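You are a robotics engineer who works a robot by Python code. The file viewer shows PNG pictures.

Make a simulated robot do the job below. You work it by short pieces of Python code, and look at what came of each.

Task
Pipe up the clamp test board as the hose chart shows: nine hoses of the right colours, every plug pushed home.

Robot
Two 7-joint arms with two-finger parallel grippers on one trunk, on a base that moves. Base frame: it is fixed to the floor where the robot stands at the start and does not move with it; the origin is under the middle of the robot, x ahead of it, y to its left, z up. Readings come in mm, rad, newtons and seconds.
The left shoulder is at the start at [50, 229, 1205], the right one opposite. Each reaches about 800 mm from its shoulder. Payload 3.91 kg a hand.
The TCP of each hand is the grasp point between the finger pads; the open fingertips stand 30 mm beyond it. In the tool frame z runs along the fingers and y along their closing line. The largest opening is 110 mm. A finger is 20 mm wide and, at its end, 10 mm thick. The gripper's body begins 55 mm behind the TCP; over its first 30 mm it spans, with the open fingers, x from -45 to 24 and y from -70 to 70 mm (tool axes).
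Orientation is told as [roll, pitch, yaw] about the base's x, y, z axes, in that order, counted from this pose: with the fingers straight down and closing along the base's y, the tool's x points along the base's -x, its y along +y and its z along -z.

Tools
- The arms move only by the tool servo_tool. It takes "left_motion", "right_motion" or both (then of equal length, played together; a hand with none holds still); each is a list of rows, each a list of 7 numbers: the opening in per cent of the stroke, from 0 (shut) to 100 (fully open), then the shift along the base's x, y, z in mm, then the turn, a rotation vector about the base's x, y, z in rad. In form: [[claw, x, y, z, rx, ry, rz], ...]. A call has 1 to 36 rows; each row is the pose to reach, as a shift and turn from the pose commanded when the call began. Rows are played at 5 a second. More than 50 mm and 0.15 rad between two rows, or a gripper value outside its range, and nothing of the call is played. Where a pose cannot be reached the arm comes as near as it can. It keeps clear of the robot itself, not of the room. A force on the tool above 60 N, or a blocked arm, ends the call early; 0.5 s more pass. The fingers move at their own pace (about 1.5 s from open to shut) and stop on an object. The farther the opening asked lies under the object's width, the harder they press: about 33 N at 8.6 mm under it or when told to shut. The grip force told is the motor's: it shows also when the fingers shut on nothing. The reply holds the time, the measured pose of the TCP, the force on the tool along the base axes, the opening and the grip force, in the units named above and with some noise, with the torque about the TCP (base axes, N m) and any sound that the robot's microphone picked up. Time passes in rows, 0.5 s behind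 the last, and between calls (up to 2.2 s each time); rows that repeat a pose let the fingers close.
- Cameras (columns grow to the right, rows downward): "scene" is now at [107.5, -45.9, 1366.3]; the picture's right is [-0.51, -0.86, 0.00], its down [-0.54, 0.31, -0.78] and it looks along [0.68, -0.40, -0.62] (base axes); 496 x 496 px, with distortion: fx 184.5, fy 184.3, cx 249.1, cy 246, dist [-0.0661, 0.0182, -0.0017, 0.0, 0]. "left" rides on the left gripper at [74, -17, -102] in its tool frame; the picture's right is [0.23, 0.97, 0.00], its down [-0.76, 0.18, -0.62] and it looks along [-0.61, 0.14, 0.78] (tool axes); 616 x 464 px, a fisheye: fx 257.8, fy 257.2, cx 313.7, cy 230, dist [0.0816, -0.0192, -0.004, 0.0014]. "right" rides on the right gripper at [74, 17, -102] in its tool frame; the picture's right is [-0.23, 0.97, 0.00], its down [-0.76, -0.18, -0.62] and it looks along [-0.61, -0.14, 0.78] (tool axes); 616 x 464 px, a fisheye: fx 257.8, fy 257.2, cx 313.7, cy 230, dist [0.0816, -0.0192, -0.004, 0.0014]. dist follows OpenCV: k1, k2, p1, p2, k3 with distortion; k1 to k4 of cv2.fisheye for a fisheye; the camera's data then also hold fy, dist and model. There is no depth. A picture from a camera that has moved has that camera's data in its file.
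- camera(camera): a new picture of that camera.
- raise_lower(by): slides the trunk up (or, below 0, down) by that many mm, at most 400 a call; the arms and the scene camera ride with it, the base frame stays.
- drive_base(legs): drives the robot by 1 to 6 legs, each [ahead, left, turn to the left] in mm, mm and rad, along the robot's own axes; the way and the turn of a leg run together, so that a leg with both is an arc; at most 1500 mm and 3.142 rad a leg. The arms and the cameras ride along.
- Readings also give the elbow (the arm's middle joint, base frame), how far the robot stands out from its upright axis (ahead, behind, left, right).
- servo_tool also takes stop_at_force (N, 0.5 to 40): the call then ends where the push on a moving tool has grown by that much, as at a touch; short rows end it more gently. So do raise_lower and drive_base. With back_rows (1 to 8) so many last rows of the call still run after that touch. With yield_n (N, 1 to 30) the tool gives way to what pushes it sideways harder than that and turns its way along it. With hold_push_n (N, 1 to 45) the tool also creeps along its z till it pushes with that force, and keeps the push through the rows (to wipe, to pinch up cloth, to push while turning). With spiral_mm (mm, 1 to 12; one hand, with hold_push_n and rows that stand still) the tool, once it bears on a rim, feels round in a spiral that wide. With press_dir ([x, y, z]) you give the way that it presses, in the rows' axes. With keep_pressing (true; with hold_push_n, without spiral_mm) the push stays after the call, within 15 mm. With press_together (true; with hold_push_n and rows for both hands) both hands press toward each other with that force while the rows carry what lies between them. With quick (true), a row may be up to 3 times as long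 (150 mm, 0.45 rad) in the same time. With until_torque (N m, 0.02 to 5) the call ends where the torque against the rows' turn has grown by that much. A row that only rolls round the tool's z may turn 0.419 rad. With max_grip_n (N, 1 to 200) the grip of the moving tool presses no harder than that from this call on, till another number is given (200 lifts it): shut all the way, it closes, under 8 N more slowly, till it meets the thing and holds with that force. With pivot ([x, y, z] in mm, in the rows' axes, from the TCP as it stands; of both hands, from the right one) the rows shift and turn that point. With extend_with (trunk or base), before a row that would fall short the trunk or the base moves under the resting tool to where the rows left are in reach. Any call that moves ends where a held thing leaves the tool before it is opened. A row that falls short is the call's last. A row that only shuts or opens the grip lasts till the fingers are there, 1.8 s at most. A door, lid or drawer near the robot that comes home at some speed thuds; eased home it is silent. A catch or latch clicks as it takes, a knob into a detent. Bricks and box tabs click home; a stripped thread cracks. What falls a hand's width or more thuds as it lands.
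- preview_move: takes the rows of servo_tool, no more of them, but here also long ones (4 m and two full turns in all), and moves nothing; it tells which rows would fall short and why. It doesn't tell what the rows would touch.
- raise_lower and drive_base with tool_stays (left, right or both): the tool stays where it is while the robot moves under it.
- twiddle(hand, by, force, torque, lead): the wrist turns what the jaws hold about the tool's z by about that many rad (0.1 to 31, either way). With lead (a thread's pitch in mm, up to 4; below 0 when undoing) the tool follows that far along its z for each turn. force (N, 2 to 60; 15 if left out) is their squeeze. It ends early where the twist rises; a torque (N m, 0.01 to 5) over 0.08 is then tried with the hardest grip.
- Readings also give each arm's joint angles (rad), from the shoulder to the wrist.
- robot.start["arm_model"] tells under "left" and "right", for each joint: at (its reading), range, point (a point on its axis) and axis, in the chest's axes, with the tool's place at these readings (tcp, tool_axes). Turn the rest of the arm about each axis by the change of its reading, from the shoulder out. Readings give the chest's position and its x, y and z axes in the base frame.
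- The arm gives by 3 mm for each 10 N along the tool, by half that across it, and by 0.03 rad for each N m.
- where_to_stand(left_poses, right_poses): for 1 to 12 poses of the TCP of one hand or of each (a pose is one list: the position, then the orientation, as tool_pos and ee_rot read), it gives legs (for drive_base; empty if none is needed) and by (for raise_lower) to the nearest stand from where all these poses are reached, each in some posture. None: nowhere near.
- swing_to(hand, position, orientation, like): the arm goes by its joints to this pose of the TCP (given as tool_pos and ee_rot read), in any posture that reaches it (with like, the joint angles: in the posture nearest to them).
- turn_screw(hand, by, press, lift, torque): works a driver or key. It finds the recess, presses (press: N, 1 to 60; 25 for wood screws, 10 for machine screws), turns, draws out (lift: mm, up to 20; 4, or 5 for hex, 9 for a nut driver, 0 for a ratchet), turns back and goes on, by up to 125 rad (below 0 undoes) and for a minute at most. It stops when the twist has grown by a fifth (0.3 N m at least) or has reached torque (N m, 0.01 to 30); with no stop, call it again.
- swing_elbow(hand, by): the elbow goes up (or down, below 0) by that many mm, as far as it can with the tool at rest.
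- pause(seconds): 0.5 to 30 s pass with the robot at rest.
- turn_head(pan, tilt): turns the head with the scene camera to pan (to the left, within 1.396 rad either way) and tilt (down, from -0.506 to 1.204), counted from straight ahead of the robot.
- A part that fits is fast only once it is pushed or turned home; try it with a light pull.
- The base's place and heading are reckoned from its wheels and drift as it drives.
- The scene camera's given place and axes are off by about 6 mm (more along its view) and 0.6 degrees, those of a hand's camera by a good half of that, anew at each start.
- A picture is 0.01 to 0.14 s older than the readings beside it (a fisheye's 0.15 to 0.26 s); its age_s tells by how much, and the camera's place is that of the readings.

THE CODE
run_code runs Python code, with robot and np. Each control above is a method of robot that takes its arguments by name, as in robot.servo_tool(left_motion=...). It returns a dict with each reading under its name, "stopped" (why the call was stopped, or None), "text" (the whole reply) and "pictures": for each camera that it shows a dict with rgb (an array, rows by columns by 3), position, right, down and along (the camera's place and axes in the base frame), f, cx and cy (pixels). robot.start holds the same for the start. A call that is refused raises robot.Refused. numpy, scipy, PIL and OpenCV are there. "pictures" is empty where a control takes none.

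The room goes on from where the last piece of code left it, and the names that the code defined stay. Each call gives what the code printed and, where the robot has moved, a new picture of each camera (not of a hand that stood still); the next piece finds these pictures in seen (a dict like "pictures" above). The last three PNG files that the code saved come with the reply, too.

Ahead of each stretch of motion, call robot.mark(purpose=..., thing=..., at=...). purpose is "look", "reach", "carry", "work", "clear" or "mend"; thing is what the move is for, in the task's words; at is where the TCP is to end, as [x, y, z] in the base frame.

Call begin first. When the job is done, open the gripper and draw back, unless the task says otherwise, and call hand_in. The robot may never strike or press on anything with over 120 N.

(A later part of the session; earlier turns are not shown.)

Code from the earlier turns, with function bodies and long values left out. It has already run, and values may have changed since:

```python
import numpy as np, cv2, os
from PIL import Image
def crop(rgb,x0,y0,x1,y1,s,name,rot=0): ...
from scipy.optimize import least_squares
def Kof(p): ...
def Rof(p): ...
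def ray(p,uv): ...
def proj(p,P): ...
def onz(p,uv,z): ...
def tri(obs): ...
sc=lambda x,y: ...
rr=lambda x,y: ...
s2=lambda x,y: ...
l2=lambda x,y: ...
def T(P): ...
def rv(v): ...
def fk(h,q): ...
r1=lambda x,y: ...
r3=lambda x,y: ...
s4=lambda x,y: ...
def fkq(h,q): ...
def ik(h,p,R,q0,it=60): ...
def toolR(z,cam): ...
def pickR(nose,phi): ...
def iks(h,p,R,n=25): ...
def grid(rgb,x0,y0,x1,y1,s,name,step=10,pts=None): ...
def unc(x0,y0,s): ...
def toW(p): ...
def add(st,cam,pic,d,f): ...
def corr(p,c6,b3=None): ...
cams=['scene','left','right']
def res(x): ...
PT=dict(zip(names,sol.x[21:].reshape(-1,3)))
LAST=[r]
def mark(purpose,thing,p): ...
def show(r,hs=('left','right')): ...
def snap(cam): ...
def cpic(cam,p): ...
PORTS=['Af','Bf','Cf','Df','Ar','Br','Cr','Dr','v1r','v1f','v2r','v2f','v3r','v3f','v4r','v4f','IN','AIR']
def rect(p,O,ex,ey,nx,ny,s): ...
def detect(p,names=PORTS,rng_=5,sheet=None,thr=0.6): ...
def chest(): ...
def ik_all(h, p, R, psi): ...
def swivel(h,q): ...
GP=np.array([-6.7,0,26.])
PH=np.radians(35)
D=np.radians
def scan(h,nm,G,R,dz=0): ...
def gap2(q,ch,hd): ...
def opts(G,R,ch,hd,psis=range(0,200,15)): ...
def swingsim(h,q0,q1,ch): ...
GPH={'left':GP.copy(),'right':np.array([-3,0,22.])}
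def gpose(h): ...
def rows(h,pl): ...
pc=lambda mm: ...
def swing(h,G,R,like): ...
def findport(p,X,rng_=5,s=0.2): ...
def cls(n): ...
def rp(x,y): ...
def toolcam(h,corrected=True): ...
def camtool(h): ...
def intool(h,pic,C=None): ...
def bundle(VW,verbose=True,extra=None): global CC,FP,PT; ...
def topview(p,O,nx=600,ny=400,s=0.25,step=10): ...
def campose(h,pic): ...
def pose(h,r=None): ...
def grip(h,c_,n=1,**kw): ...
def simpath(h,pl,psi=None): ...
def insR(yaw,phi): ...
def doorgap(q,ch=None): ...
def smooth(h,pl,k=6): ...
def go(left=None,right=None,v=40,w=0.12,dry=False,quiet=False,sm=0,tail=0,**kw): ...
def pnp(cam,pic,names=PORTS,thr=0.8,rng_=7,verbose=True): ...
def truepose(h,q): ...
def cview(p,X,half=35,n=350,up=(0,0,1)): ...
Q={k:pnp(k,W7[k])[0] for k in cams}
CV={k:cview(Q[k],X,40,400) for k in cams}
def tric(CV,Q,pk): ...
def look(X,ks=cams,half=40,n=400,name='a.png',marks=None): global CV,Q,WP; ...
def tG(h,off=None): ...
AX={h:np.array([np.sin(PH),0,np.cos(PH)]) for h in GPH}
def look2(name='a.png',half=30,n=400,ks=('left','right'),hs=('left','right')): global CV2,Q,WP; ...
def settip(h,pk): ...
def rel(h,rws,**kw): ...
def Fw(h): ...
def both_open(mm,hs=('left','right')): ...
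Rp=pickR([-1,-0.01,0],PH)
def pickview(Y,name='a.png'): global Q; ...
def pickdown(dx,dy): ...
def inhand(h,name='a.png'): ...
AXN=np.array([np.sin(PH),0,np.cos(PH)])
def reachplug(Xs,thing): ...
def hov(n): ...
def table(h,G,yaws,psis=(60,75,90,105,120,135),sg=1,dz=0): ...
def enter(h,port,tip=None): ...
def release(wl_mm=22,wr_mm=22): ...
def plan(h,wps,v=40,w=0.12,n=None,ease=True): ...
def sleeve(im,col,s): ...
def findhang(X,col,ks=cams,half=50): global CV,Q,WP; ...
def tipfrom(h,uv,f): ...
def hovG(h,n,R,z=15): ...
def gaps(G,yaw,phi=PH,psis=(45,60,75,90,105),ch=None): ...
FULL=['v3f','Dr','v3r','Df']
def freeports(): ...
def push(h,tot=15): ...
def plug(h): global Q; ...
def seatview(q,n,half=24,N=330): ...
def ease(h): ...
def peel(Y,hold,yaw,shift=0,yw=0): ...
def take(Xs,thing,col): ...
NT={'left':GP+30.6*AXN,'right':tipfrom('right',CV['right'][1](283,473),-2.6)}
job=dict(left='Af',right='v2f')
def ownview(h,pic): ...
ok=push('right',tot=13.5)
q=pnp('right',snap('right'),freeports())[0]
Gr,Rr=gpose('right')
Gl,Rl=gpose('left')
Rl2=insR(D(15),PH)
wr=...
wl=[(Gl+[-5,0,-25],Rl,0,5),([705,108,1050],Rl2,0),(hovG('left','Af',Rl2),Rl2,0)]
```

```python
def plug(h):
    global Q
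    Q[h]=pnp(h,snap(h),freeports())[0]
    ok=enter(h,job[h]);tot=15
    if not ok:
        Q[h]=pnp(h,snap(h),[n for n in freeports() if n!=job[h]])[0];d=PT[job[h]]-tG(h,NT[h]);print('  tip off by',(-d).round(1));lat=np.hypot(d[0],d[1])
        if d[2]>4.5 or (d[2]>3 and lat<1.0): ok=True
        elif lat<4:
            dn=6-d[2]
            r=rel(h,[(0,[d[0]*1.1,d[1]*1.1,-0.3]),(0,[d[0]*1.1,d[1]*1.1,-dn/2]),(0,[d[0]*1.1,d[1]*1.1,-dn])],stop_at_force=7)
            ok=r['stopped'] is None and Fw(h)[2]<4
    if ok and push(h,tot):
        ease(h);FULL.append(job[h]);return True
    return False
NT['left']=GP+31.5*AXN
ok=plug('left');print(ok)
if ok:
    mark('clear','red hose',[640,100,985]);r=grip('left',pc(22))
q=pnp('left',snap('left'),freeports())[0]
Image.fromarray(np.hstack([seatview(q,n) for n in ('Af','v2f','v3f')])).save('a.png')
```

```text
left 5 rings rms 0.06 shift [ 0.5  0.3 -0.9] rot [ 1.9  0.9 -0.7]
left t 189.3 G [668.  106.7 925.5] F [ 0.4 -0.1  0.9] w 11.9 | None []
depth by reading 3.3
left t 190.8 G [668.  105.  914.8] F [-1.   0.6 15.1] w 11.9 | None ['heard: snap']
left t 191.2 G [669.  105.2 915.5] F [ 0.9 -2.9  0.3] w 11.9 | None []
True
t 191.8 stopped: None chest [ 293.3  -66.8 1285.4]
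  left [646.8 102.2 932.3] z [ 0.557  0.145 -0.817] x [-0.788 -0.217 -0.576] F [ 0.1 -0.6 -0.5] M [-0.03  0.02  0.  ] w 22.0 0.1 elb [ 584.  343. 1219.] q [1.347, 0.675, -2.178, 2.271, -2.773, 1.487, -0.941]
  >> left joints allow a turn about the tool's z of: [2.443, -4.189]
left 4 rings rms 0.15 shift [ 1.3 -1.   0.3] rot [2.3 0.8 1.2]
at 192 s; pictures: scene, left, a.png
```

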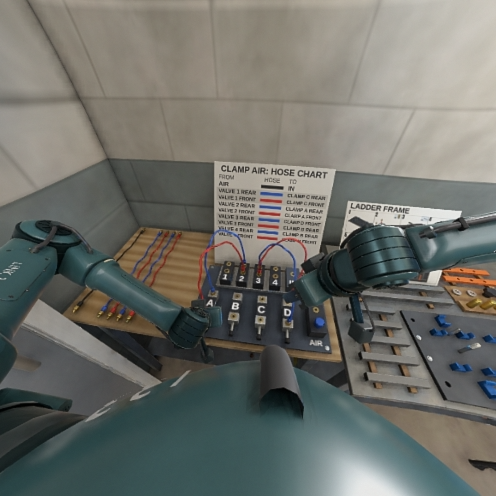

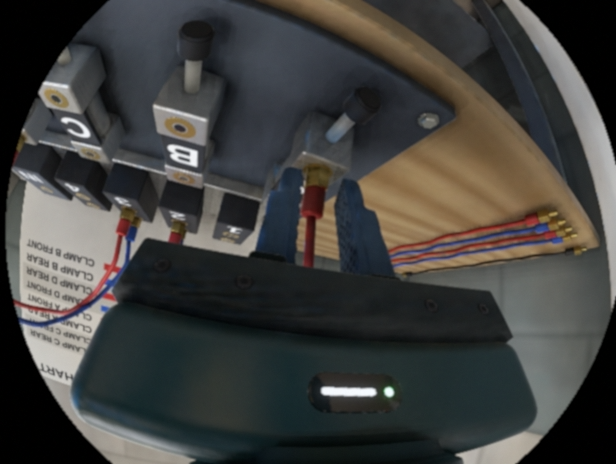

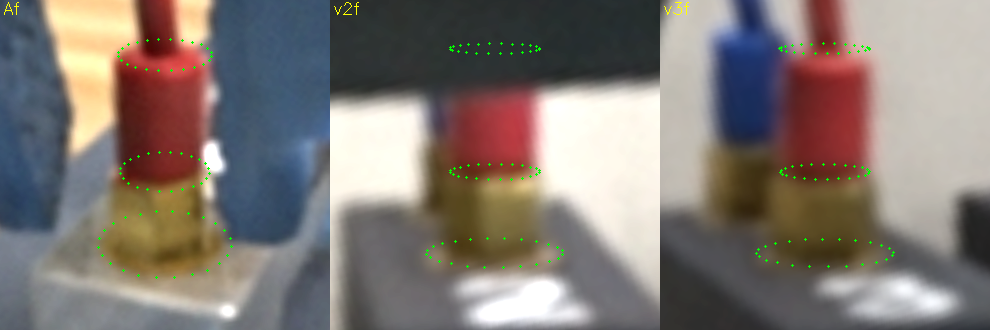

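```python
def evalwp(wps,ch,sg=-1,psis=(45,60,75,90,105),h='left'):
    for x in wps:
        G,R=x[:2];o=[]
        for psi in psis:
            so=[q for q in ik_all(h,np.array(G)-R@GPH[h]-np.array(ch),R,D(psi)) if np.sign(q[5])==sg]
            o.append(('%4d'%doorgap(so[0],np.array(ch,float)) if h=='left' else ' ok ')+'(%4.1f %4.1f)'%(so[0][4],so[0][5]) if so else '       -       ')
        print('  ',np.round(G),' '.join(o))
for zc in (1200,1150):
  for Y,yw in ((403,0),(478,-8)):
    ch=[293,-68,zc];print('chest',zc,'Y',Y)
    Rk=pickR([-np.cos(D(yw)),-np.sin(D(yw)),0],PH)
    evalwp([([638,Y,856],Rk),([638,Y,900],Rk)]+peel(Y,[740,85,1490],-32,shift=45,yw=25),ch)
```

```text
chest 1200 Y 403
   [638 403 856]  139( 2.1 -1.9)  125( 1.9 -2.0)        -               -               -       
   [638 403 900]  128( 2.1 -1.9)  113( 1.9 -2.0)        -               -               -       
   [662. 390. 964.]        -          95( 2.0 -1.9)        -               -               -       
   [ 734  362 1085]  141( 2.3 -1.6)  105( 2.2 -1.8)   74( 2.0 -1.9)        -               -       
   [ 843  366 1160]  158( 2.4 -1.3)  132( 2.1 -1.4)  102( 1.9 -1.5)   86( 1.7 -1.7)   93( 1.5 -1.8)
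   [ 960.  371. 1185.]  182( 2.0 -1.0)  159( 1.8 -1.1)  143( 1.6 -1.2)  136( 1.3 -1.3)  137( 1.1 -1.5)
   [ 960.  371. 1245.]        -         178( 1.9 -1.2)  164( 1.6 -1.3)  157( 1.4 -1.4)  158( 1.2 -1.5)
   [ 825  225 1450]        -         215( 2.3 -1.5)  194( 2.1 -1.6)  182( 1.9 -1.7)  180( 1.7 -1.8)
   [ 740   85 1490]  267( 2.7 -1.5)  239( 2.5 -1.6)  219( 2.3 -1.7)  211( 2.1 -1.8)  216( 1.9 -1.9)
chest 1200 Y 478
   [638 478 856]  133( 1.9 -1.9)  124( 1.6 -2.0)        -               -               -       
   [638 478 900]  119( 1.9 -1.9)        -               -               -               -       
   [662. 466. 964.]        -          91( 1.9 -2.0)        -               -               -       
   [ 734  437 1085]  115( 2.3 -1.7)   92( 2.1 -1.8)   67( 1.9 -1.9)        -               -       
   [ 843  441 1160]  129( 2.4 -1.3)  114( 2.1 -1.4)   96( 1.9 -1.6)   82( 1.7 -1.7)   86( 1.5 -1.8)
   [ 960.  446. 1185.]  163( 2.2 -1.0)  147( 1.9 -1.1)  136( 1.7 -1.2)  130( 1.4 -1.3)  131( 1.2 -1.4)
   [ 960.  446. 1245.]        -         170( 2.0 -1.2)  162( 1.7 -1.3)  158( 1.5 -1.4)  158( 1.2 -1.4)
   [ 825  225 1450]        -         215( 2.3 -1.5)  194( 2.1 -1.6)  182( 1.9 -1.7)  180( 1.7 -1.8)
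   [ 740   85 1490]  267( 2.7 -1.5)  239( 2.5 -1.6)  219( 2.3 -1.7)  211( 2.1 -1.8)  216( 1.9 -1.9)
chest 1150 Y 403
   [638 403 856]  127( 2.1 -1.9)        -               -               -               -       
   [638 403 900]  121( 2.2 -1.9)        -               -               -               -       
   [662. 390. 964.]  113( 2.2 -1.9)        -               -               -               -       
   [ 734  362 1085]  132( 2.4 -1.7)   96( 2.2 -1.9)   77( 2.0 -2.0)        -               -       
   [ 843  366 1160]  158( 2.4 -1.4)  126( 2.2 -1.5)  103( 1.9 -1.6)   98( 1.7 -1.8)  108( 1.5 -1.9)
   [ 960.  371. 1185.]        -         163( 1.9 -1.2)  151( 1.6 -1.3)  151( 1.4 -1.4)  154( 1.2 -1.5)
   [ 960.  371. 1245.]        -         193( 2.0 -1.3)  184( 1.7 -1.4)  182( 1.5 -1.5)  187( 1.2 -1.6)
   [ 825  225 1450]        -         240( 2.4 -1.7)  231( 2.1 -1.8)  225( 1.9 -1.8)  223( 1.6 -1.9)
   [ 740   85 1490]  271( 2.7 -1.7)  260( 2.5 -1.8)  253( 2.3 -1.9)  248( 2.1 -1.9)  249( 1.8 -2.0)
chest 1150 Y 478
   [638 478 856]  118( 1.9 -1.9)        -               -               -               -       
   [638 478 900]  110( 1.9 -2.0)        -               -               -               -       
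   [662. 466. 964.]  103( 2.1 -2.0)        -               -               -               -       
   [ 734  437 1085]  115( 2.3 -1.8)   88( 2.1 -1.9)        -               -               -       
   [ 843  441 1160]  140( 2.4 -1.5)  120( 2.2 -1.6)  104( 1.9 -1.7)   99( 1.7 -1.8)  105( 1.5 -1.9)
   [ 960.  446. 1185.]  174( 2.3 -1.1)  160( 2.0 -1.2)  152( 1.7 -1.2)  151( 1.5 -1.3)  153( 1.2 -1.4)
   [ 960.  446. 1245.]        -               -               -               -               -       
   [ 825  225 1450]        -         240( 2.4 -1.7)  231( 2.1 -1.8)  225( 1.9 -1.8)  223( 1.6 -1.9)
   [ 740   85 1490]  271( 2.7 -1.7)  260( 2.5 -1.8)  253( 2.3 -1.9)  248( 2.1 -1.9)  249( 1.8 -2.0)
at 192 s; pictures: none, as the robot has not moved
```

```python
GPTS=np.array([[x,y,z] for x in (-10,10) for y in (-27,27) for z in (30,)]+[[x,y,z] for x in (-45,24) for y in (-65,65) for z in (-55,-115)]+[[x,y,z] for x in (55,100) for y in (-42,8) for z in (-80,-125)],float)
def clearance(q,ch):
    p,R,pts,_=fkq('left',q);P=np.r_[p+GPTS@R.T]+ch
    dt=(P[:,2]-865).min()
    lo=np.array([650,-260,800]);hi=np.array([1060,165,1130]);d=np.maximum(np.maximum(lo-P,P-hi),0);da=np.linalg.norm(d,axis=1).min()
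    lo=np.array([990,-260,1100]);hi=np.array([1060,165,1235]);d=np.maximum(np.maximum(lo-P,P-hi),0);dc=np.linalg.norm(d,axis=1).min()
    dw=min((np.where(P[:,0]<575,455,605)-P[:,1]).min(),(1105-P[:,0]).min())
    return min(dt,da,dc,dw),doorgap(q,ch)
ch=np.array([293,-68,1210.]);res_=[]
Ts=[]
for G2,ph2 in (([655,385,960],-45),([720,350,1050],-25),([800,330,1120],0),([880,330,1150],30)):
    R2=insR(0,D(ph2));so=[q for q in ik_all('left',np.array(G2)-R2@GP-ch,R2,D(57)) if q[5]<0 and q[0]>0.5]
    if so: Ts.append((G2,ph2,so[0]))
for G1 in ([760,200,1200],[850,220,1200],[850,260,1120],[900,250,1150],[900,200,1250],[950,260,1150]):
  for yaw in (-30,-10,10):
    for ph in (35,55,75):
        R1=insR(D(yaw),D(ph));so=[q for q in ik_all('left',np.array(G1)-R1@GP-ch,R1,D(70)) if q[5]>0 and q[0]>0.5 and q[6]<0]
        if not so or doorgap(so[0],ch)<95: continue
        for G2,ph2,q2 in Ts:
            q1=so[0];c_=np.array([clearance(q1+(q2-q1)*t,ch) for t in np.linspace(0,1,17)]).min(0);dev=swingsim('left',q1,q2,ch)[0]
            res_.append((round(c_[0]),round(c_[1]),dev,G1,yaw,ph,G2,ph2,q1.round(1).tolist()))
res_=[x for x in res_ if x[2]<190]
for x in sorted(res_,key=lambda x:-min(x[0],x[1]-50))[:14]: print(x)
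print([t[2].round(2) for t in Ts])
```

```text
(68, 110, 180, [900, 200, 1250], -10, 35, [720, 350, 1050], -25, [2.4, 0.8, -2.2, 1.4, -1.2, 1.1, -2.7])
(72, 110, 177, [900, 200, 1250], 10, 35, [720, 350, 1050], -25, [2.3, 0.7, -2.1, 1.5, -1.5, 1.3, -2.3])
(64, 109, 187, [850, 220, 1200], -10, 35, [720, 350, 1050], -25, [2.5, 0.9, -2.3, 1.8, -1.3, 1.0, -2.6])
(70, 109, 181, [900, 200, 1250], -10, 55, [720, 350, 1050], -25, [2.5, 0.9, -2.3, 1.8, -1.6, 0.7, -2.4])
(56, 110, 170, [900, 200, 1250], 10, 55, [720, 350, 1050], -25, [2.4, 0.8, -2.1, 1.8, -1.9, 1.1, -1.9])
(41, 110, 181, [850, 220, 1200], 10, 35, [720, 350, 1050], -25, [2.4, 0.9, -2.2, 1.8, -1.6, 1.2, -2.1])
(29, 102, 162, [900, 250, 1150], -10, 35, [720, 350, 1050], -25, [2.3, 0.9, -2.3, 1.6, -1.4, 0.9, -2.7])
(16, 96, 181, [950, 260, 1150], -10, 35, [655, 385, 960], -45, [2.2, 0.8, -2.2, 1.3, -1.3, 0.9, -2.9])
(10, 110, 156, [900, 250, 1150], 10, 35, [720, 350, 1050], -25, [2.3, 0.9, -2.2, 1.6, -1.6, 1.1, -2.2])
(5, 110, 148, [950, 260, 1150], -10, 35, [720, 350, 1050], -25, [2.2, 0.8, -2.2, 1.3, -1.3, 0.9, -2.9])
(1, 96, 186, [900, 250, 1150], 10, 35, [655, 385, 960], -45, [2.3, 0.9, -2.2, 1.6, -1.6, 1.1, -2.2])
(0, 109, 168, [900, 200, 1250], 10, 75, [720, 350, 1050], -25, [2.3, 0.9, -2.2, 2.0, -2.5, 1.1, -1.5])
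(0, 96, 176, [950, 260, 1150], 10, 35, [655, 385, 960], -45, [2.1, 0.8, -2.1, 1.4, -1.6, 1.1, -2.4])
(0, 110, 143, [950, 260, 1150], 10, 35, [720, 350, 1050], -25, [2.1, 0.8, -2.1, 1.4, -1.6, 1.1, -2.4])
[array([ 1.85,  0.94, -2.38,  1.24,  2.05, -1.87,  0.13]), array([ 2.23,  0.87, -2.54,  1.35,  2.17, -1.71,  0.19])]
at 192 s; pictures: none, as the robot has not moved
```

```python
Gl,Rl=gpose('left')
wl=[(Gl-Rl[:,2]*50,Rl,pc(22)),([635,100,1040],insR(D(15),D(12)),pc(22)),([660,115,1170],insR(D(12),D(5)),pc(22)),([780,160,1280],insR(D(10),D(20)),pc(22)),([900,200,1325],insR(D(10),PH),pc(22))]
wr=[([715,-120,1250],insR(D(42),D(30)),pc(50))]
go(left=wl,right=wr,dry=True)
mark('reach','blue hose plug',np.array([638,403,878])-Rp@GP)
r=go(left=wl,right=wr)
r=robot.raise_lower(by=-75);LAST[0]=r;show(r)
R2=insR(0,D(-25));G2=np.array([720,350,1050.])
q2=[q for q in ik_all('left',G2-R2@GP-chest(),R2,D(62)) if q[5]<0 and q[0]>0.5][0]
q1=np.array(r['left_joint angles'])
print(q2,np.array([clearance(q1+(q2-q1)*t,chest()) for t in np.linspace(0,1,33)]).min(0),swingsim('left',q1,q2,chest()))
W8={k:snap(k) for k in cams}
```

```text
17 rows every row is in reach
  gaps {60: 141, 75: 118, 90: 113}
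t 195.7 stopped: None chest [ 293.4  -66.9 1285.4]
  left [ 880.6  194.8 1345.5] z [ 0.561  0.1   -0.822] x [-0.81  -0.137 -0.57 ] F [ 1.1 -0.2 -0.7] M [ 0.01 -0.01  0.01] w 22.0 0.1 elb [ 557.  357. 1396.] q [2.042, 0.747, -1.581, 1.454, -1.73, 1.529, -2.285]
  right [ 703.  -128.4 1267.7] z [ 0.369  0.331 -0.868] x [-0.644 -0.583 -0.496] F [-0.2 -0.3  0.5] M [-0.01 -0.01 -0.01] w 49.9 0.0 elb [ 543. -481. 1439.] q [2.232, 0.693, -1.785, 2.089, 1.799, -1.105, 0.675]
  >> left joints allow a turn about the tool's z of: [0.698, -5.236]
  >> right joints allow a turn about the tool's z of: [2.967, -3.665]
   left G [ 900.6  198.3 1327.9] aim [ 900  200 1325] psi 91
   right G [ 713.1 -119.4 1250.1] aim [ 715 -120 1250] psi 71
   doorgap 149
t 197.1 stopped: None chest [ 292.8  -67.6 1210.5]
  left [ 880.3  195.  1272.2] z [ 0.564  0.099 -0.82 ] x [-0.808 -0.138 -0.572] F [ 0.4  0.2 -0.5] M [0.01 0.01 0.02] w 22.0 0.1 elb [ 557.  353. 1320.] q [2.056, 0.745, -1.597, 1.454, -1.719, 1.522, -2.281]
  right [ 703.7 -128.6 1195. ] z [ 0.369  0.331 -0.868] x [-0.645 -0.581 -0.496] F [ 0.4 -0.9  0.3] M [-0.01  0.01  0.  ] w 49.9 0.1 elb [ 541. -480. 1365.] q [2.253, 0.691, -1.803, 2.087, 1.813, -1.093, 0.67]
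[ 2.1776  0.9139 -2.424   1.3521  2.104  -1.7552  0.2258] [71.4435 97.9015] (171, array([ 725.,   68., 1073.]), array([1001.,  383., 1358.]))
at 197 s; pictures: scene, right, left
```

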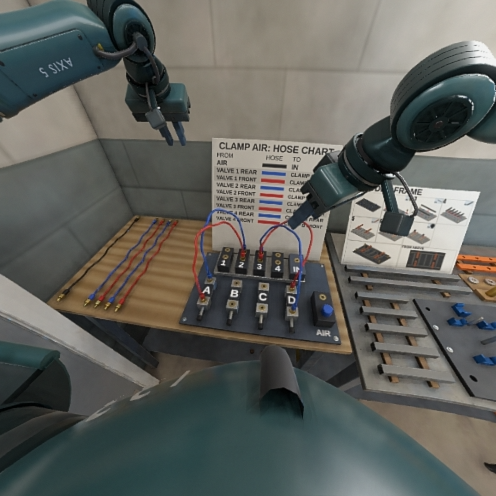

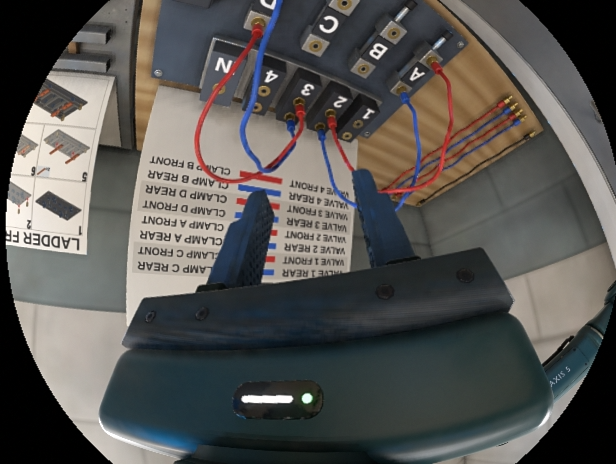

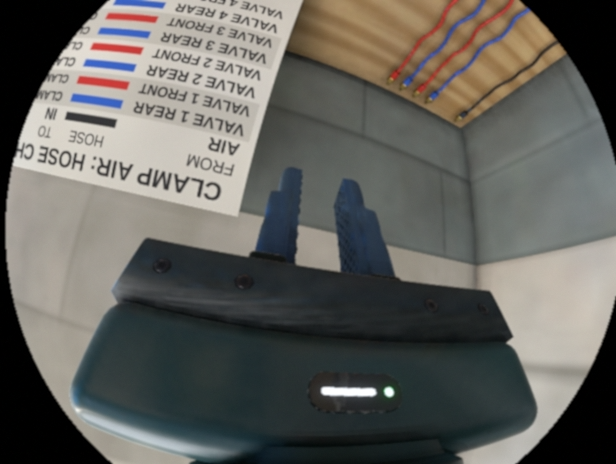

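```python
r=swing('left',G2,R2,q2)
q=np.array(r['left_joint angles']);print('gap',doorgap(q),'psi',np.degrees(swivel('left',q)))
wl=[([660,392,950],insR(0,D(-45)),pc(22)),([638,404,878],Rp,pc(22))]
go(left=wl,dry=True)
print(robot.preview_move(left_motion=rows('left',plan('left',wl+[([638,404,850],Rp,pc(22))])))['text'])
```

```text
t 202.6 stopped: None chest [ 292.1  -67.8 1210.5]
  left [ 725.3  347.9 1074.7] z [-0.424 -0.002 -0.906] x [-0.906 -0.003  0.424] F [ 0.5  0.5 -1.1] M [0.01 0.01 0.  ] w 22.0 0.1 elb [ 517.  405. 1297.] q [2.11, 0.953, -2.306, 1.353, 2.042, -1.798, 0.258]
  right [ 704.4 -129.5 1193.7] z [ 0.37   0.332 -0.868] x [-0.644 -0.582 -0.497] F [0.2 0.3 0.4] M [-0.01  0.01  0.01] w 49.9 0.1 elb [ 541. -481. 1362.] q [2.25, 0.689, -1.806, 2.089, 1.808, -1.089, 0.672]
gap 86.63517272435303 psi 66.85366917390611
6 rows every row is in reach
  gaps {60: 88, 75: 70, 90: 999}
every row is in reach
at 203 s; pictures: scene, left
```

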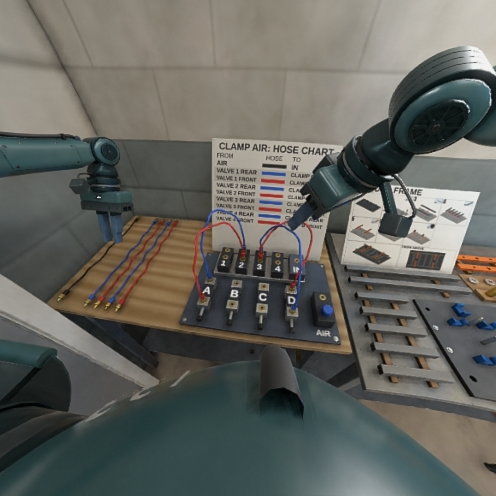

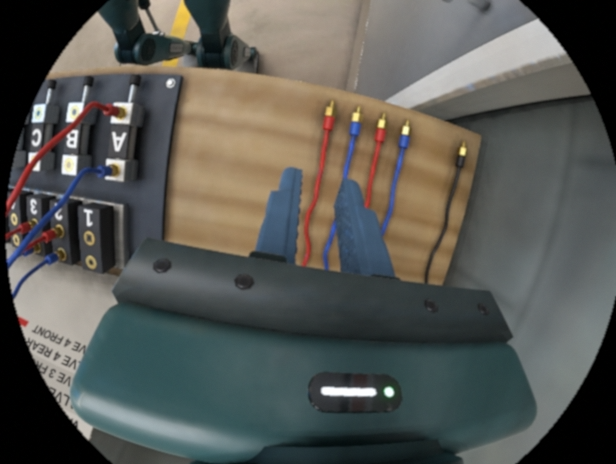

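```python
W9={k:snap(k) for k in cams}
wl=[([680,360,960],insR(0,D(-42)),pc(22)),([642,400,910],Rp,pc(22)),([638,404,878],Rp,pc(22))]
go(left=wl,dry=True)
mark('reach','blue hose plug',np.array([638,404,878])-Rp@GP)
r=go(left=wl,tail=1)
pickview(404)
from scipy.ndimage import distance_transform_edt, map_coordinates
from scipy.interpolate import BSpline
def cmask(rgb,col):
    f=rgb.astype(np.float32)
    if col=='blue': return ((f[...,2]-f[...,0])>0.36*f[...,2])&((f[...,2]-f[...,1])>0.3*f[...,2])&(f[...,2]>60)
    if col=='red': return ((f[...,0]-f[...,1])>0.4*f[...,0])&((f[...,0]-f[...,2])>0.35*f[...,0])&(f[...,0]>60)&(f[...,1]-f[...,2]<0.18*f[...,0])
    return f.max(2)<50
KN=np.r_[[0]*4,np.linspace(0,1,7)[1:-1],[1]*4];BS=BSpline.design_matrix(np.linspace(0,1,50),KN,3).toarray()
HS={}
def fithose(a_,b_,col,views,init=None):
    A=PT[a_]+[0,0,30];B=PT[b_]+[0,0,30];dts=[distance_transform_edt(~cmask(v['rgb'],col)) for v in views]
    def curve(x): return BS@np.r_[[A,A+[0,0,23]],x.reshape(-1,3),[B+[0,0,23],B]]
    def f(x):
        C=curve(x);o=[]
        for v,dt in zip(views,dts):
            uv=proj(v,C);d=map_coordinates(dt,[uv[:,1],uv[:,0]],order=1,mode='nearest');o.append(3*np.log1p(d/3))
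        sg=np.linalg.norm(np.diff(C,axis=0),axis=1)
        return np.r_[np.concatenate(o),(sg-405/49)*1.5,np.diff(C,2,axis=0).ravel()*1.0]
    best=None;u=(B-A)*[1,1,0];L=np.linalg.norm(u);u/=L;n=np.cross([0,0,1],u);H=np.sqrt(max(900,200**2-(L*.55)**2))
    for lean in (-.6,-.3,0,.3,.6):
        t=np.array([.07,.25,.5,.75,.93]);hh=np.array([.5,.92,1.05,.92,.5])*H
        x0=(A+np.outer(t,B-A)+np.outer(hh,np.array([0,0,np.cos(lean)])+n*np.sin(lean))).ravel()
        s=least_squares(f,x0,diff_step=1e-4,max_nfev=40)
        if best is None or s.cost<best.cost: best=s
    HS[(a_,b_)]=curve(best.x);return best.cost
HOSES=[('v3f','Dr','red'),('v3r','Df','blue'),('v2r','Ar','blue'),('v2f','Af','red')]
def showhoses(views,name='b.png',extra=None):
    im=np.full((520,1250,3),255,np.uint8)
    top=lambda P:(int(330-P[1]*1.15+20),int(500-(P[0]-600)*1.4));side=lambda P:(int(950-P[1]*1.15),int(500-(P[2]-850)*1.4))
    for n in PORTS:
        for fn in (top,side): cv2.circle(im,fn(PT[n]),6,(200,160,0),1)
        cv2.putText(im,n,top(PT[n]+[-14,8,0]),0,.4,(0,0,0),1)
    for z in (950,1000,1050,1100,1150): cv2.putText(im,str(z),side([0,240,z]),0,.4,(0,0,0),1)
    for a_,b_,col in HOSES:
        c_={'red':(220,0,0),'blue':(0,0,220),'black':(0,0,0)}[col];C=HS[(a_,b_)]
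        for fn in (top,side): cv2.polylines(im,[np.array([fn(P) for P in C])],False,c_,2)
        for i in range(7,49,7): cv2.putText(im,'%d'%C[i,2],top(C[i]),0,.33,c_,1)
    tl=[]
    for v in views:
        x=v['rgb'].copy();uv=np.concatenate([proj(v,HS[(a_,b_)]) for a_,b_,_ in HOSES])
        x=cv2.resize(x,None,fx=2,fy=2)
        for u_ in uv[::2]: cv2.circle(x,(int(u_[0]*2+.5),int(u_[1]*2+.5)),1,(0,255,0),-1)
        c0=np.clip(np.median(uv,0)*2,[208,208],[x.shape[1]-209,x.shape[0]-209]).astype(int);tl.append(x[c0[1]-208:c0[1]+208,c0[0]-208:c0[0]+208])
    row=np.hstack(tl[:3]);row=np.pad(row,((0,0),(0,1250-row.shape[1]),(0,0)))
    Image.fromarray(np.vstack([im,row])).save(name)
vs_=[pnp(k,W9[k],freeports(),verbose=False)[0] for k in cams]
for a_,b_,col in HOSES: print(a_,fithose(a_,b_,col,vs_))
showhoses(vs_)
```

```text
7 rows every row is in reach
  gaps {60: 102, 75: 79, 90: 999}
t 205.3 stopped: None chest [ 292.2  -67.9 1210. ]
  left [654.1 403.9 898.4] z [-0.82  -0.004 -0.572] x [-0.572  0.002  0.82 ] F [ 0.   0.3 -0.1] M [ 0.02 -0.01 -0.01] w 22.0 0.0 elb [ 567.  375. 1175.] q [1.492, 0.806, -2.32, 0.906, 2.053, -1.885, -0.049]
  >> left joints allow a turn about the tool's z of: [2.967, -2.967]
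   left G [636.6 403.8 878. ] aim [638 404 878] psi 48
   doorgap 132
v3f 478.2796665541199
v3r 1601.3753500656105
v2r 335.69869115539944
v2f 226.22822470385475
at 205 s; pictures: scene, left, a.png, b.png
```

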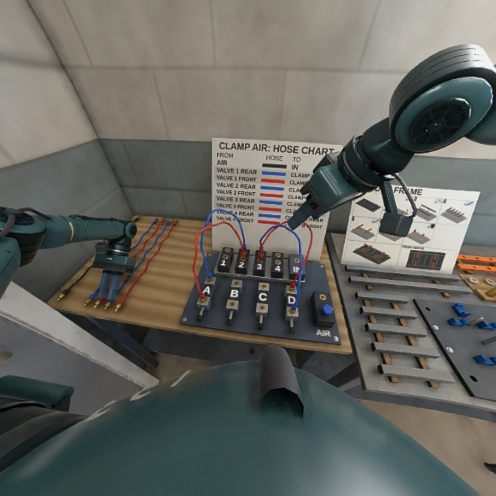

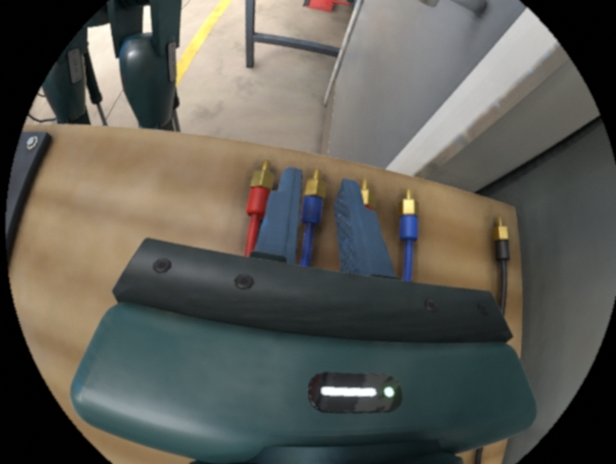

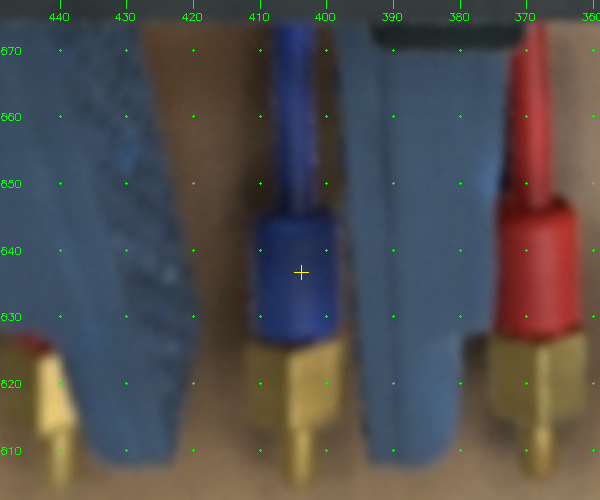

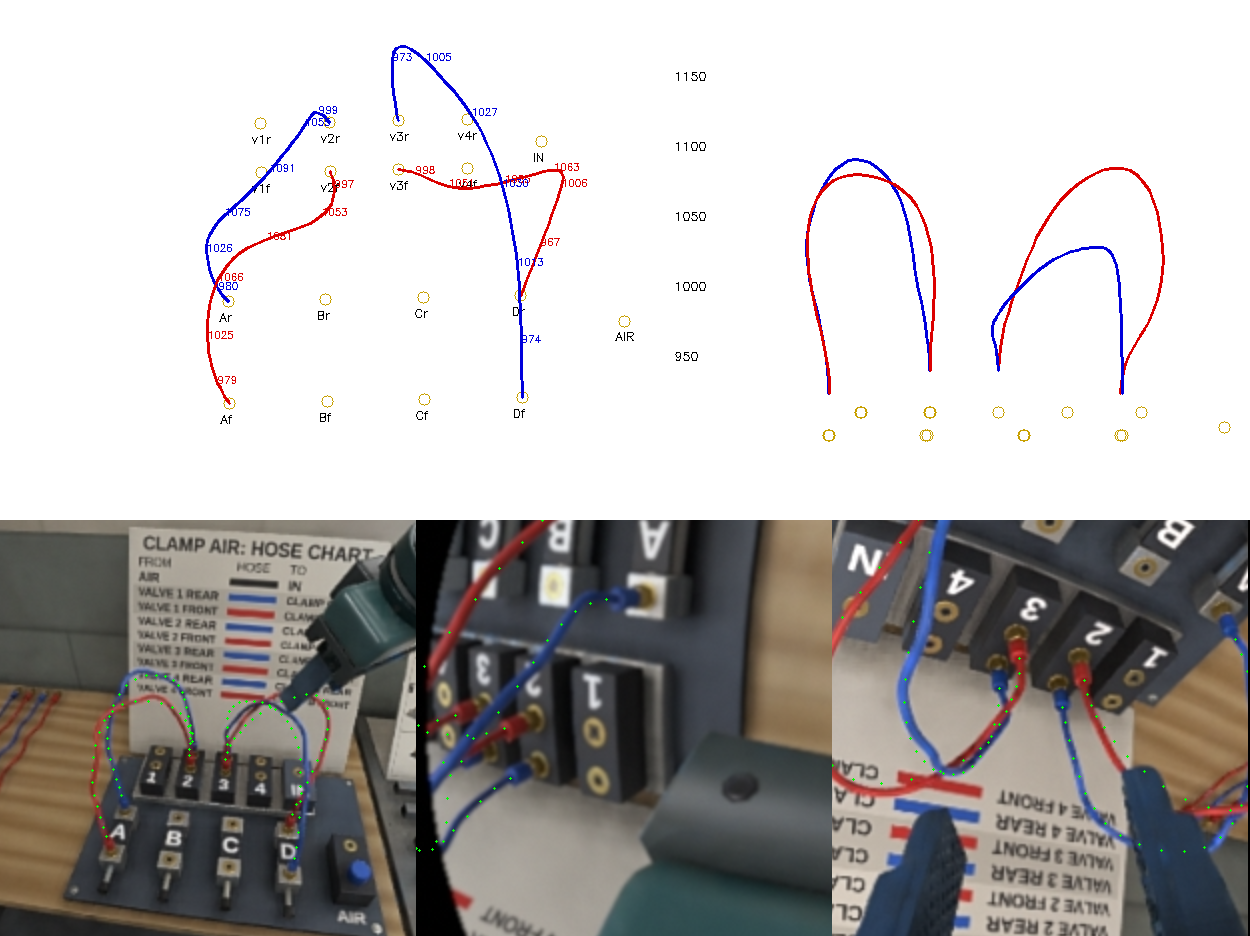

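```python
r=pickdown(0,0.5)
def peel2(Y,hold,yaw,yw=25,sh=(32,70,70)):
    Yf=Y+14;Xe=950+108*(1-np.cos(D(yw)));Ye=Yf-108*np.sin(D(yw))
    return [([675,Y-sh[0],962],insR(D(-3),D(-42)),0),([762,Y-sh[1],1080],insR(D(0),D(-17)),0),([862,Y-sh[2],1155],insR(D(yw*.6),D(12)),0),
            ([Xe,Ye,1185],insR(D(yw),PH),0),([Xe-5,Ye-5,1240],insR(D(yw),PH),0,4),([830,245,1445],insR(D(-12),PH),0),(hold,insR(D(yaw),PH),0)]
if r['stopped']:
    r=grip('left',0);inhand('left')
    wl=peel2(404,[750,108,1490],-45,yw=20)
    wr=[([735,-80,1180],insR(D(43),D(32)),pc(50)),([763,-32,1173],insR(D(45),PH),pc(50))]
    evalwp(wl,chest())
    pls=plan('left',wl,44,0.13,ease=False);print(len(pls))
```

```text
left t 207.5 G [637.9 404.1 855.3] F [ 0.6 -0.   0.5] w 22.0 | stopped in row 7 (left hand): the force on the tool changed by as much as was asked; the commanded pose now lies on the row's line, as far along as the tool got []
t 208.3 stopped: None chest [ 294.1  -67.6 1207.9]
  left [655.3 404.3 875.7] z [-0.819 -0.004 -0.573] x [-0.573  0.001  0.819] F [ 0.1  1.1 -0.1] M [-0.02 -0.02 -0.03] w 12.1 32.4 elb [ 568.  372. 1157.] q [1.412, 0.78, -2.264, 0.829, 2.026, -1.88, -0.075]
  >> left joints allow a turn about the tool's z of: [2.967, -3.142]
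   [675 372 962]        -         105( 2.0 -1.9)        -               -               -       
   [ 762  334 1080]  152( 2.4 -1.6)  124( 2.2 -1.7)   97( 2.0 -1.8)   91( 1.8 -2.0)        -       
   [ 862  334 1155]  166( 2.3 -1.2)  138( 2.1 -1.3)  115( 1.9 -1.5)  101( 1.7 -1.6)  109( 1.4 -1.8)
   [ 957.  381. 1185.]  171( 2.1 -0.9)  147( 1.8 -1.0)  131( 1.6 -1.2)  121( 1.4 -1.3)  124( 1.2 -1.4)
   [ 952.  376. 1240.]  183( 2.2 -1.0)  161( 1.9 -1.1)  145( 1.7 -1.2)  137( 1.5 -1.4)  137( 1.2 -1.5)
   [ 830  245 1445]        -         204( 2.4 -1.5)  183( 2.2 -1.6)  168( 2.0 -1.7)  165( 1.7 -1.8)
   [ 750  108 1490]        -         231( 2.7 -1.6)  210( 2.5 -1.7)  199( 2.3 -1.8)  199( 2.0 -1.9)
31
at 208 s; pictures: scene, left, a.png
```

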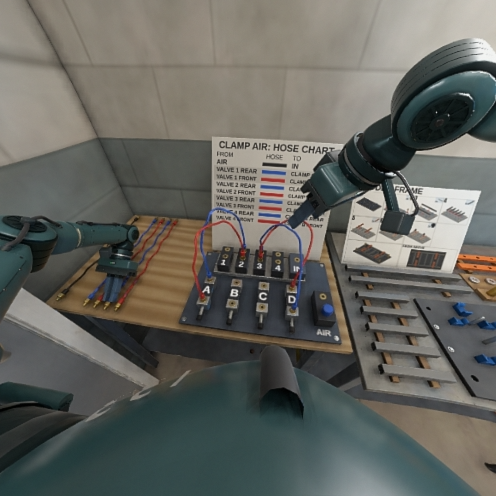

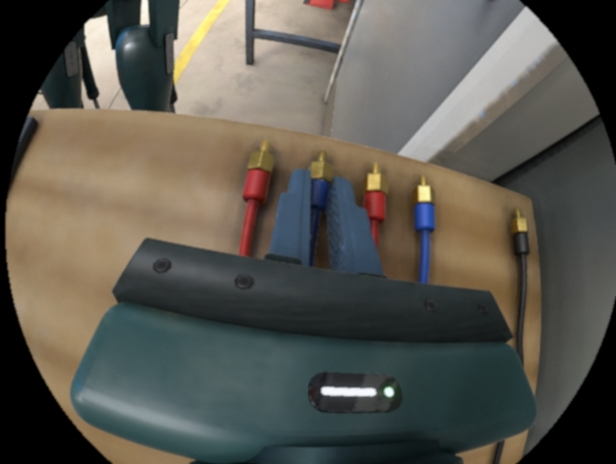

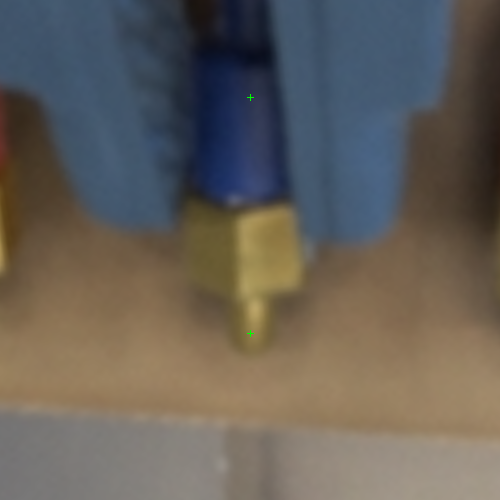

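```python
go(left=wl,right=wr,sm=6,v=44,w=0.13,dry=True)
mark('carry','blue hose',wl[-1][0]-wl[-1][1]@GP)
r=go(left=wl,right=wr,sm=6,v=44,w=0.13)
r=robot.pause(seconds=4);LAST[0]=r;print(r['clock'])
Xs=findhang([824,30,1173],'blue')
```

```text
36 rows every row is in reach
  gaps {60: 103, 75: 87, 90: 87}
t 216.4 stopped: None chest [ 293.2  -68.1 1207.9]
  left [ 735.6  124.7 1508.7] z [ 0.407 -0.408 -0.818] x [-0.582  0.574 -0.576] F [ 0.3  0.1 -0.6] M [0.04 0.05 0.02] w 12.1 33.3 elb [ 502.  311. 1431.] q [2.517, 0.562, -1.531, 0.986, 2.147, -1.82, -0.063]
  right [ 751.2  -41.  1192.6] z [ 0.404  0.404 -0.82 ] x [-0.578 -0.582 -0.572] F [-0.3  0.6 -0.5] M [ 0.02  0.01 -0.01] w 49.9 0.0 elb [ 589. -408. 1364.] q [2.154, 0.426, -1.78, 1.845, 1.723, -0.983, 0.679]
  >> left joints allow a turn about the tool's z of: [2.967, -3.316]
  >> right joints allow a turn about the tool's z of: [2.967, -3.665]
   left G [ 750.   110.2 1491.3] aim [ 750  108 1490] psi 98
   right G [ 761.8  -30.3 1176.3] aim [ 763  -32 1173] psi 67
   doorgap 198
221.9
['scene', 'right'] [ 835.2   49.1 1171.9] [array([ 0. , -0.2]), array([ 0.1, -0.4])]
at 222 s; pictures: scene, right, left, a.png
```

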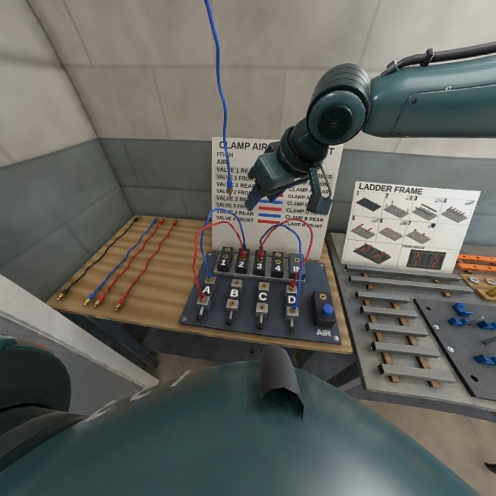

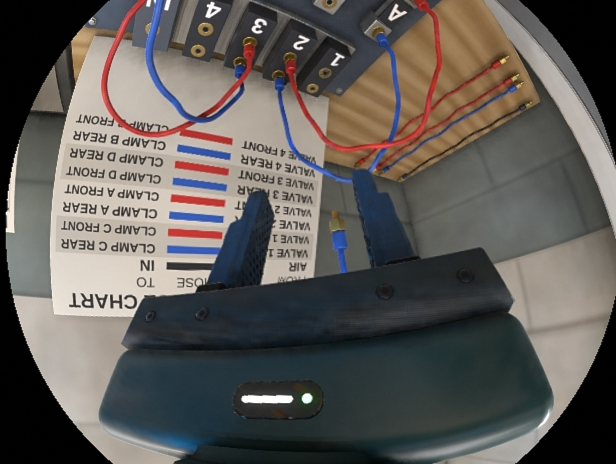

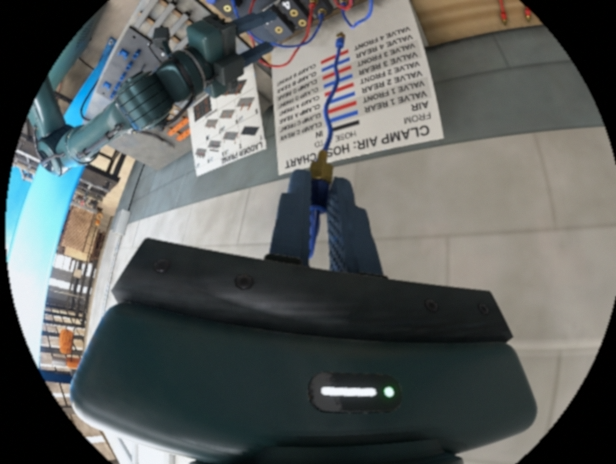

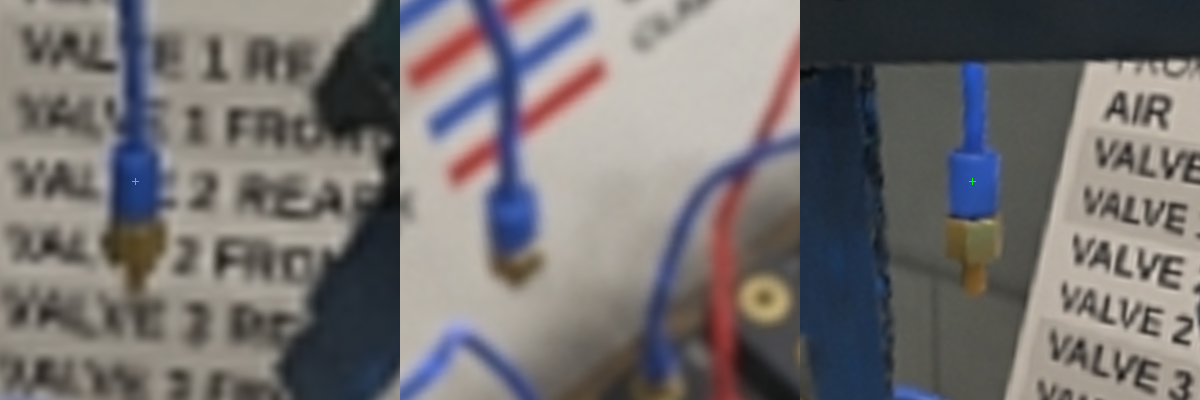

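```python
Xs,e=tric(CV,Q,dict(scene=(135,183),left=(112,219),right=(173,183)));print(Xs,e)
print(take(Xs,'blue hose','blue'))
```

```text
[ 835.1398   49.2554 1171.3605] [array([ 0. , -0.2]), array([-0. ,  0.2]), array([ 0.3, -0.6])]
left 1 rings rms 0.01 shift [ 0.3  0.4 -0.1] rot [-0.1  1.1  1.1]
right 1 rings rms 0.02 shift [ 0.1 -1.3 -0.4] rot [ 1.  -1.2 -1. ]
sleeve in own view [202.9702 199.4749]
t 224.7 stopped: None chest [ 293.2  -68.1 1208.1]
  right [ 827.3   41.7 1186.9] z [ 0.403  0.405 -0.821] x [-0.579 -0.581 -0.571] F [-0.1  0.5 -0.2] M [ 0.03 -0.   -0.04] w 13.7 33.1 elb [ 627. -311. 1338.] q [2.023, 0.103, -1.756, 1.349, 1.763, -0.997, 0.496]
  >> right joints allow a turn about the tool's z of: [2.618, -3.491]
left 1 rings rms 0.01 shift [ 0.3  0.4 -0.1] rot [-0.1  1.1  1.1]
right 1 rings rms 0.02 shift [-0.2 -1.1 -0.5] rot [ 1.2 -1.  -0.8]
True
at 225 s; pictures: scene, right, b.png, a.png
```

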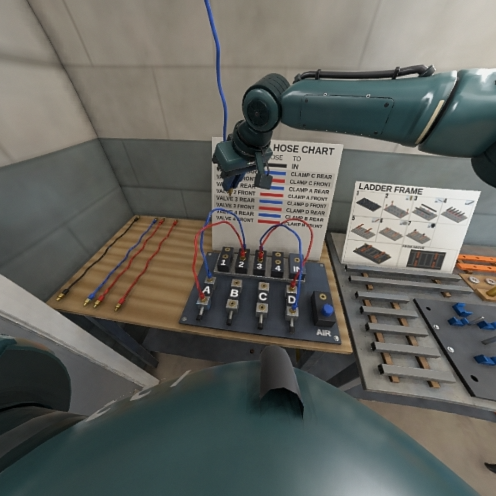

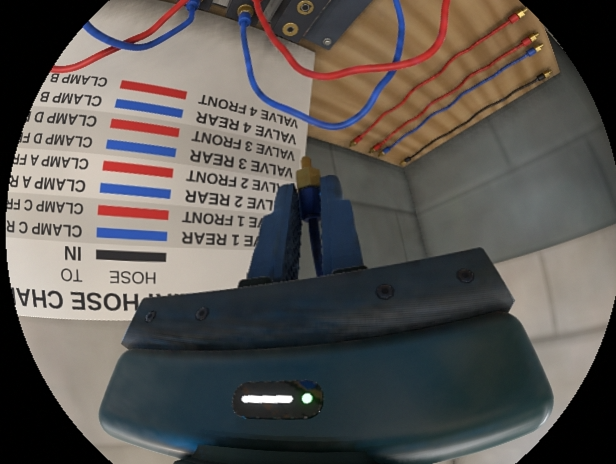

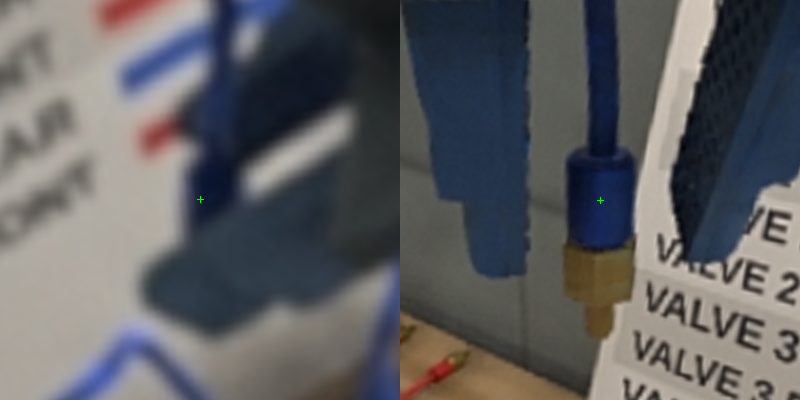

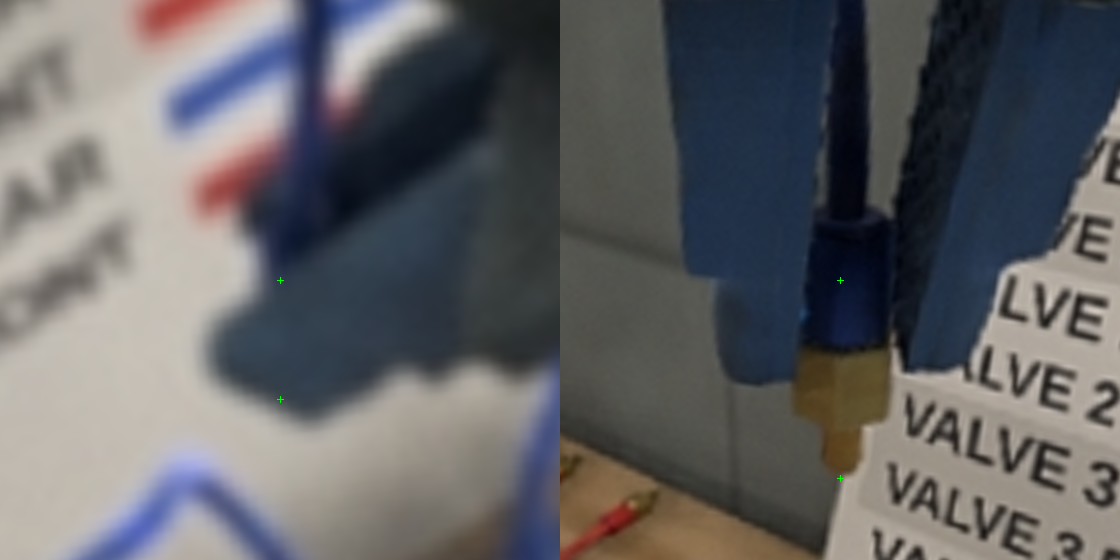

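```python
NT={'left':GP+34.3*AXN,'right':tipfrom('right',CV['right'][1](281,475),-3.2)}
job=dict(left='v1r',right='Cr')
Rr=insR(D(0),PH);Rl=insR(D(-80),PH)
wr=[([770,-15,1150],insR(D(25),PH),0),([725,-55,1040],Rr,0),(hovG('right','Cr',Rr),Rr,0)]
wl=[([850,130,1270],insR(D(-70),PH),0),([868,140,1090],Rl,0),([869,105,1000],Rl,0),(hovG('left','v1r',Rl),Rl,0)]
pls=go(left=wl,right=wr,v=36,dry=True)
print([int(np.linalg.norm((a_[0]+a_[1]@GP)-(b_[0]+b_[1]@GPH['right']))) for a_,b_ in zip(pls['left'],pls['right'])])
```

```text
right tip in tool [17.3  0.3 45.4] along 30.8
17 rows every row is in reach
  gaps {60: 154, 75: 137, 90: 131}
[320, 292, 270, 254, 243, 235, 235, 238, 243, 248, 252, 252, 248, 236, 219, 199, 187]
at 225 s; pictures: scene
```

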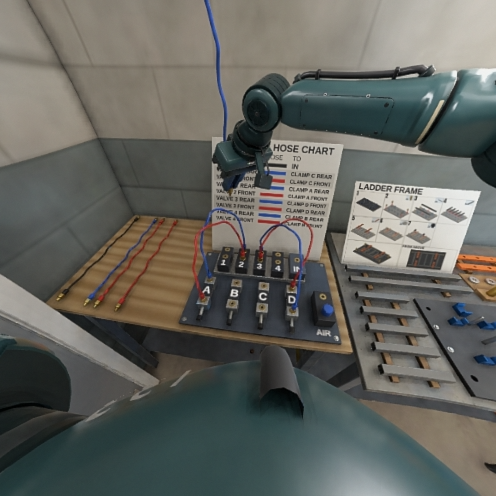

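```python
mark('carry','blue hose to valve 1 rear and clamp C rear',wl[-1][0]-Rl@GP)
r=go(left=wl,right=wr,v=36,tail=1,stop_at_force=None) if False else go(left=wl,right=wr,v=36,tail=1)
def look2(name='a.png',half=30,n=400,ks=('left','right'),hs=('left','right')):
    global Q,CV2,WP
    WP={k:snap(k) for k in ks};Q={k:pnp(k,WP[k],freeports())[0] for k in ks};CV2={};rws=[]
    for h in hs:
        tip=tG(h,NT[h]);print(h,'tip',tip.round(1),'port',PT[job[h]].round(1))
        CV2[h]={k:cview(Q[k],tip,half,n) for k in ks};ims=[]
        for k in ks:
            im=CV2[h][k][0];im=np.clip(im.astype(np.float32)*min(2,95/max(20,np.median(im))),0,255).astype(np.uint8).copy();Rt=truepose(h,Q[h])[1]
            for Y in [tip,tip-Rt@AX[h]*31,PT[job[h]]]: cv2.drawMarker(im,tuple(int(round(v)) for v in CV2[h][k][2](Y)),(0,255,0),cv2.MARKER_CROSS,7,1)
            ims.append(im)
        rws.append(np.hstack(ims))
    Image.fromarray(np.vstack(rws)).save(name)
look2(n=450)
```

```text
t 228.7 stopped: None chest [ 292.8  -67.5 1218.5]
  left [864.5  93.5 980. ] z [ 0.099 -0.568 -0.817] x [-0.138  0.806 -0.576] F [-0.1  0.1 -1.1] M [ 0.    0.   -0.03] w 12.1 33.2 elb [ 587.  349. 1187.] q [1.449, 0.714, -1.639, 1.288, 2.039, -1.019, -1.007]
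  right [731.4 -64.4 957.9] z [ 0.573  0.001 -0.82 ] x [-0.82   0.002 -0.573] F [0.5 0.5 0.5] M [ 0.01  0.05 -0.02] w 13.7 32.9 elb [ 638. -288. 1317.] q [1.939, 0.014, -2.271, 1.944, 1.021, -1.051, 2.175]
  >> left joints allow a turn about the tool's z of: [2.094, -4.363]
  >> right joints allow a turn about the tool's z of: [2.269, -2.094]
   left G [868.   73.3 962.6] aim [868.7  77.7 961.6] psi 86
   right G [746.5 -64.4 941.6] aim [747.8 -64.1 941.9] psi 48
   doorgap 160
left 4 rings rms 0.09 shift [ 0.7 -0.9  0.5] rot [1.7 0.5 3. ]
right 5 rings rms 0.1 shift [ 0.9 -2.1 -0. ] rot [-2.2 -2.1  1.6]
left tip [868.9  72.5 928.5] port [868.7  77.7 912.3]
right tip [744.2 -66.4 911. ] port [744.6 -63.8 896.1]
at 229 s; pictures: scene, right, left, a.png
```

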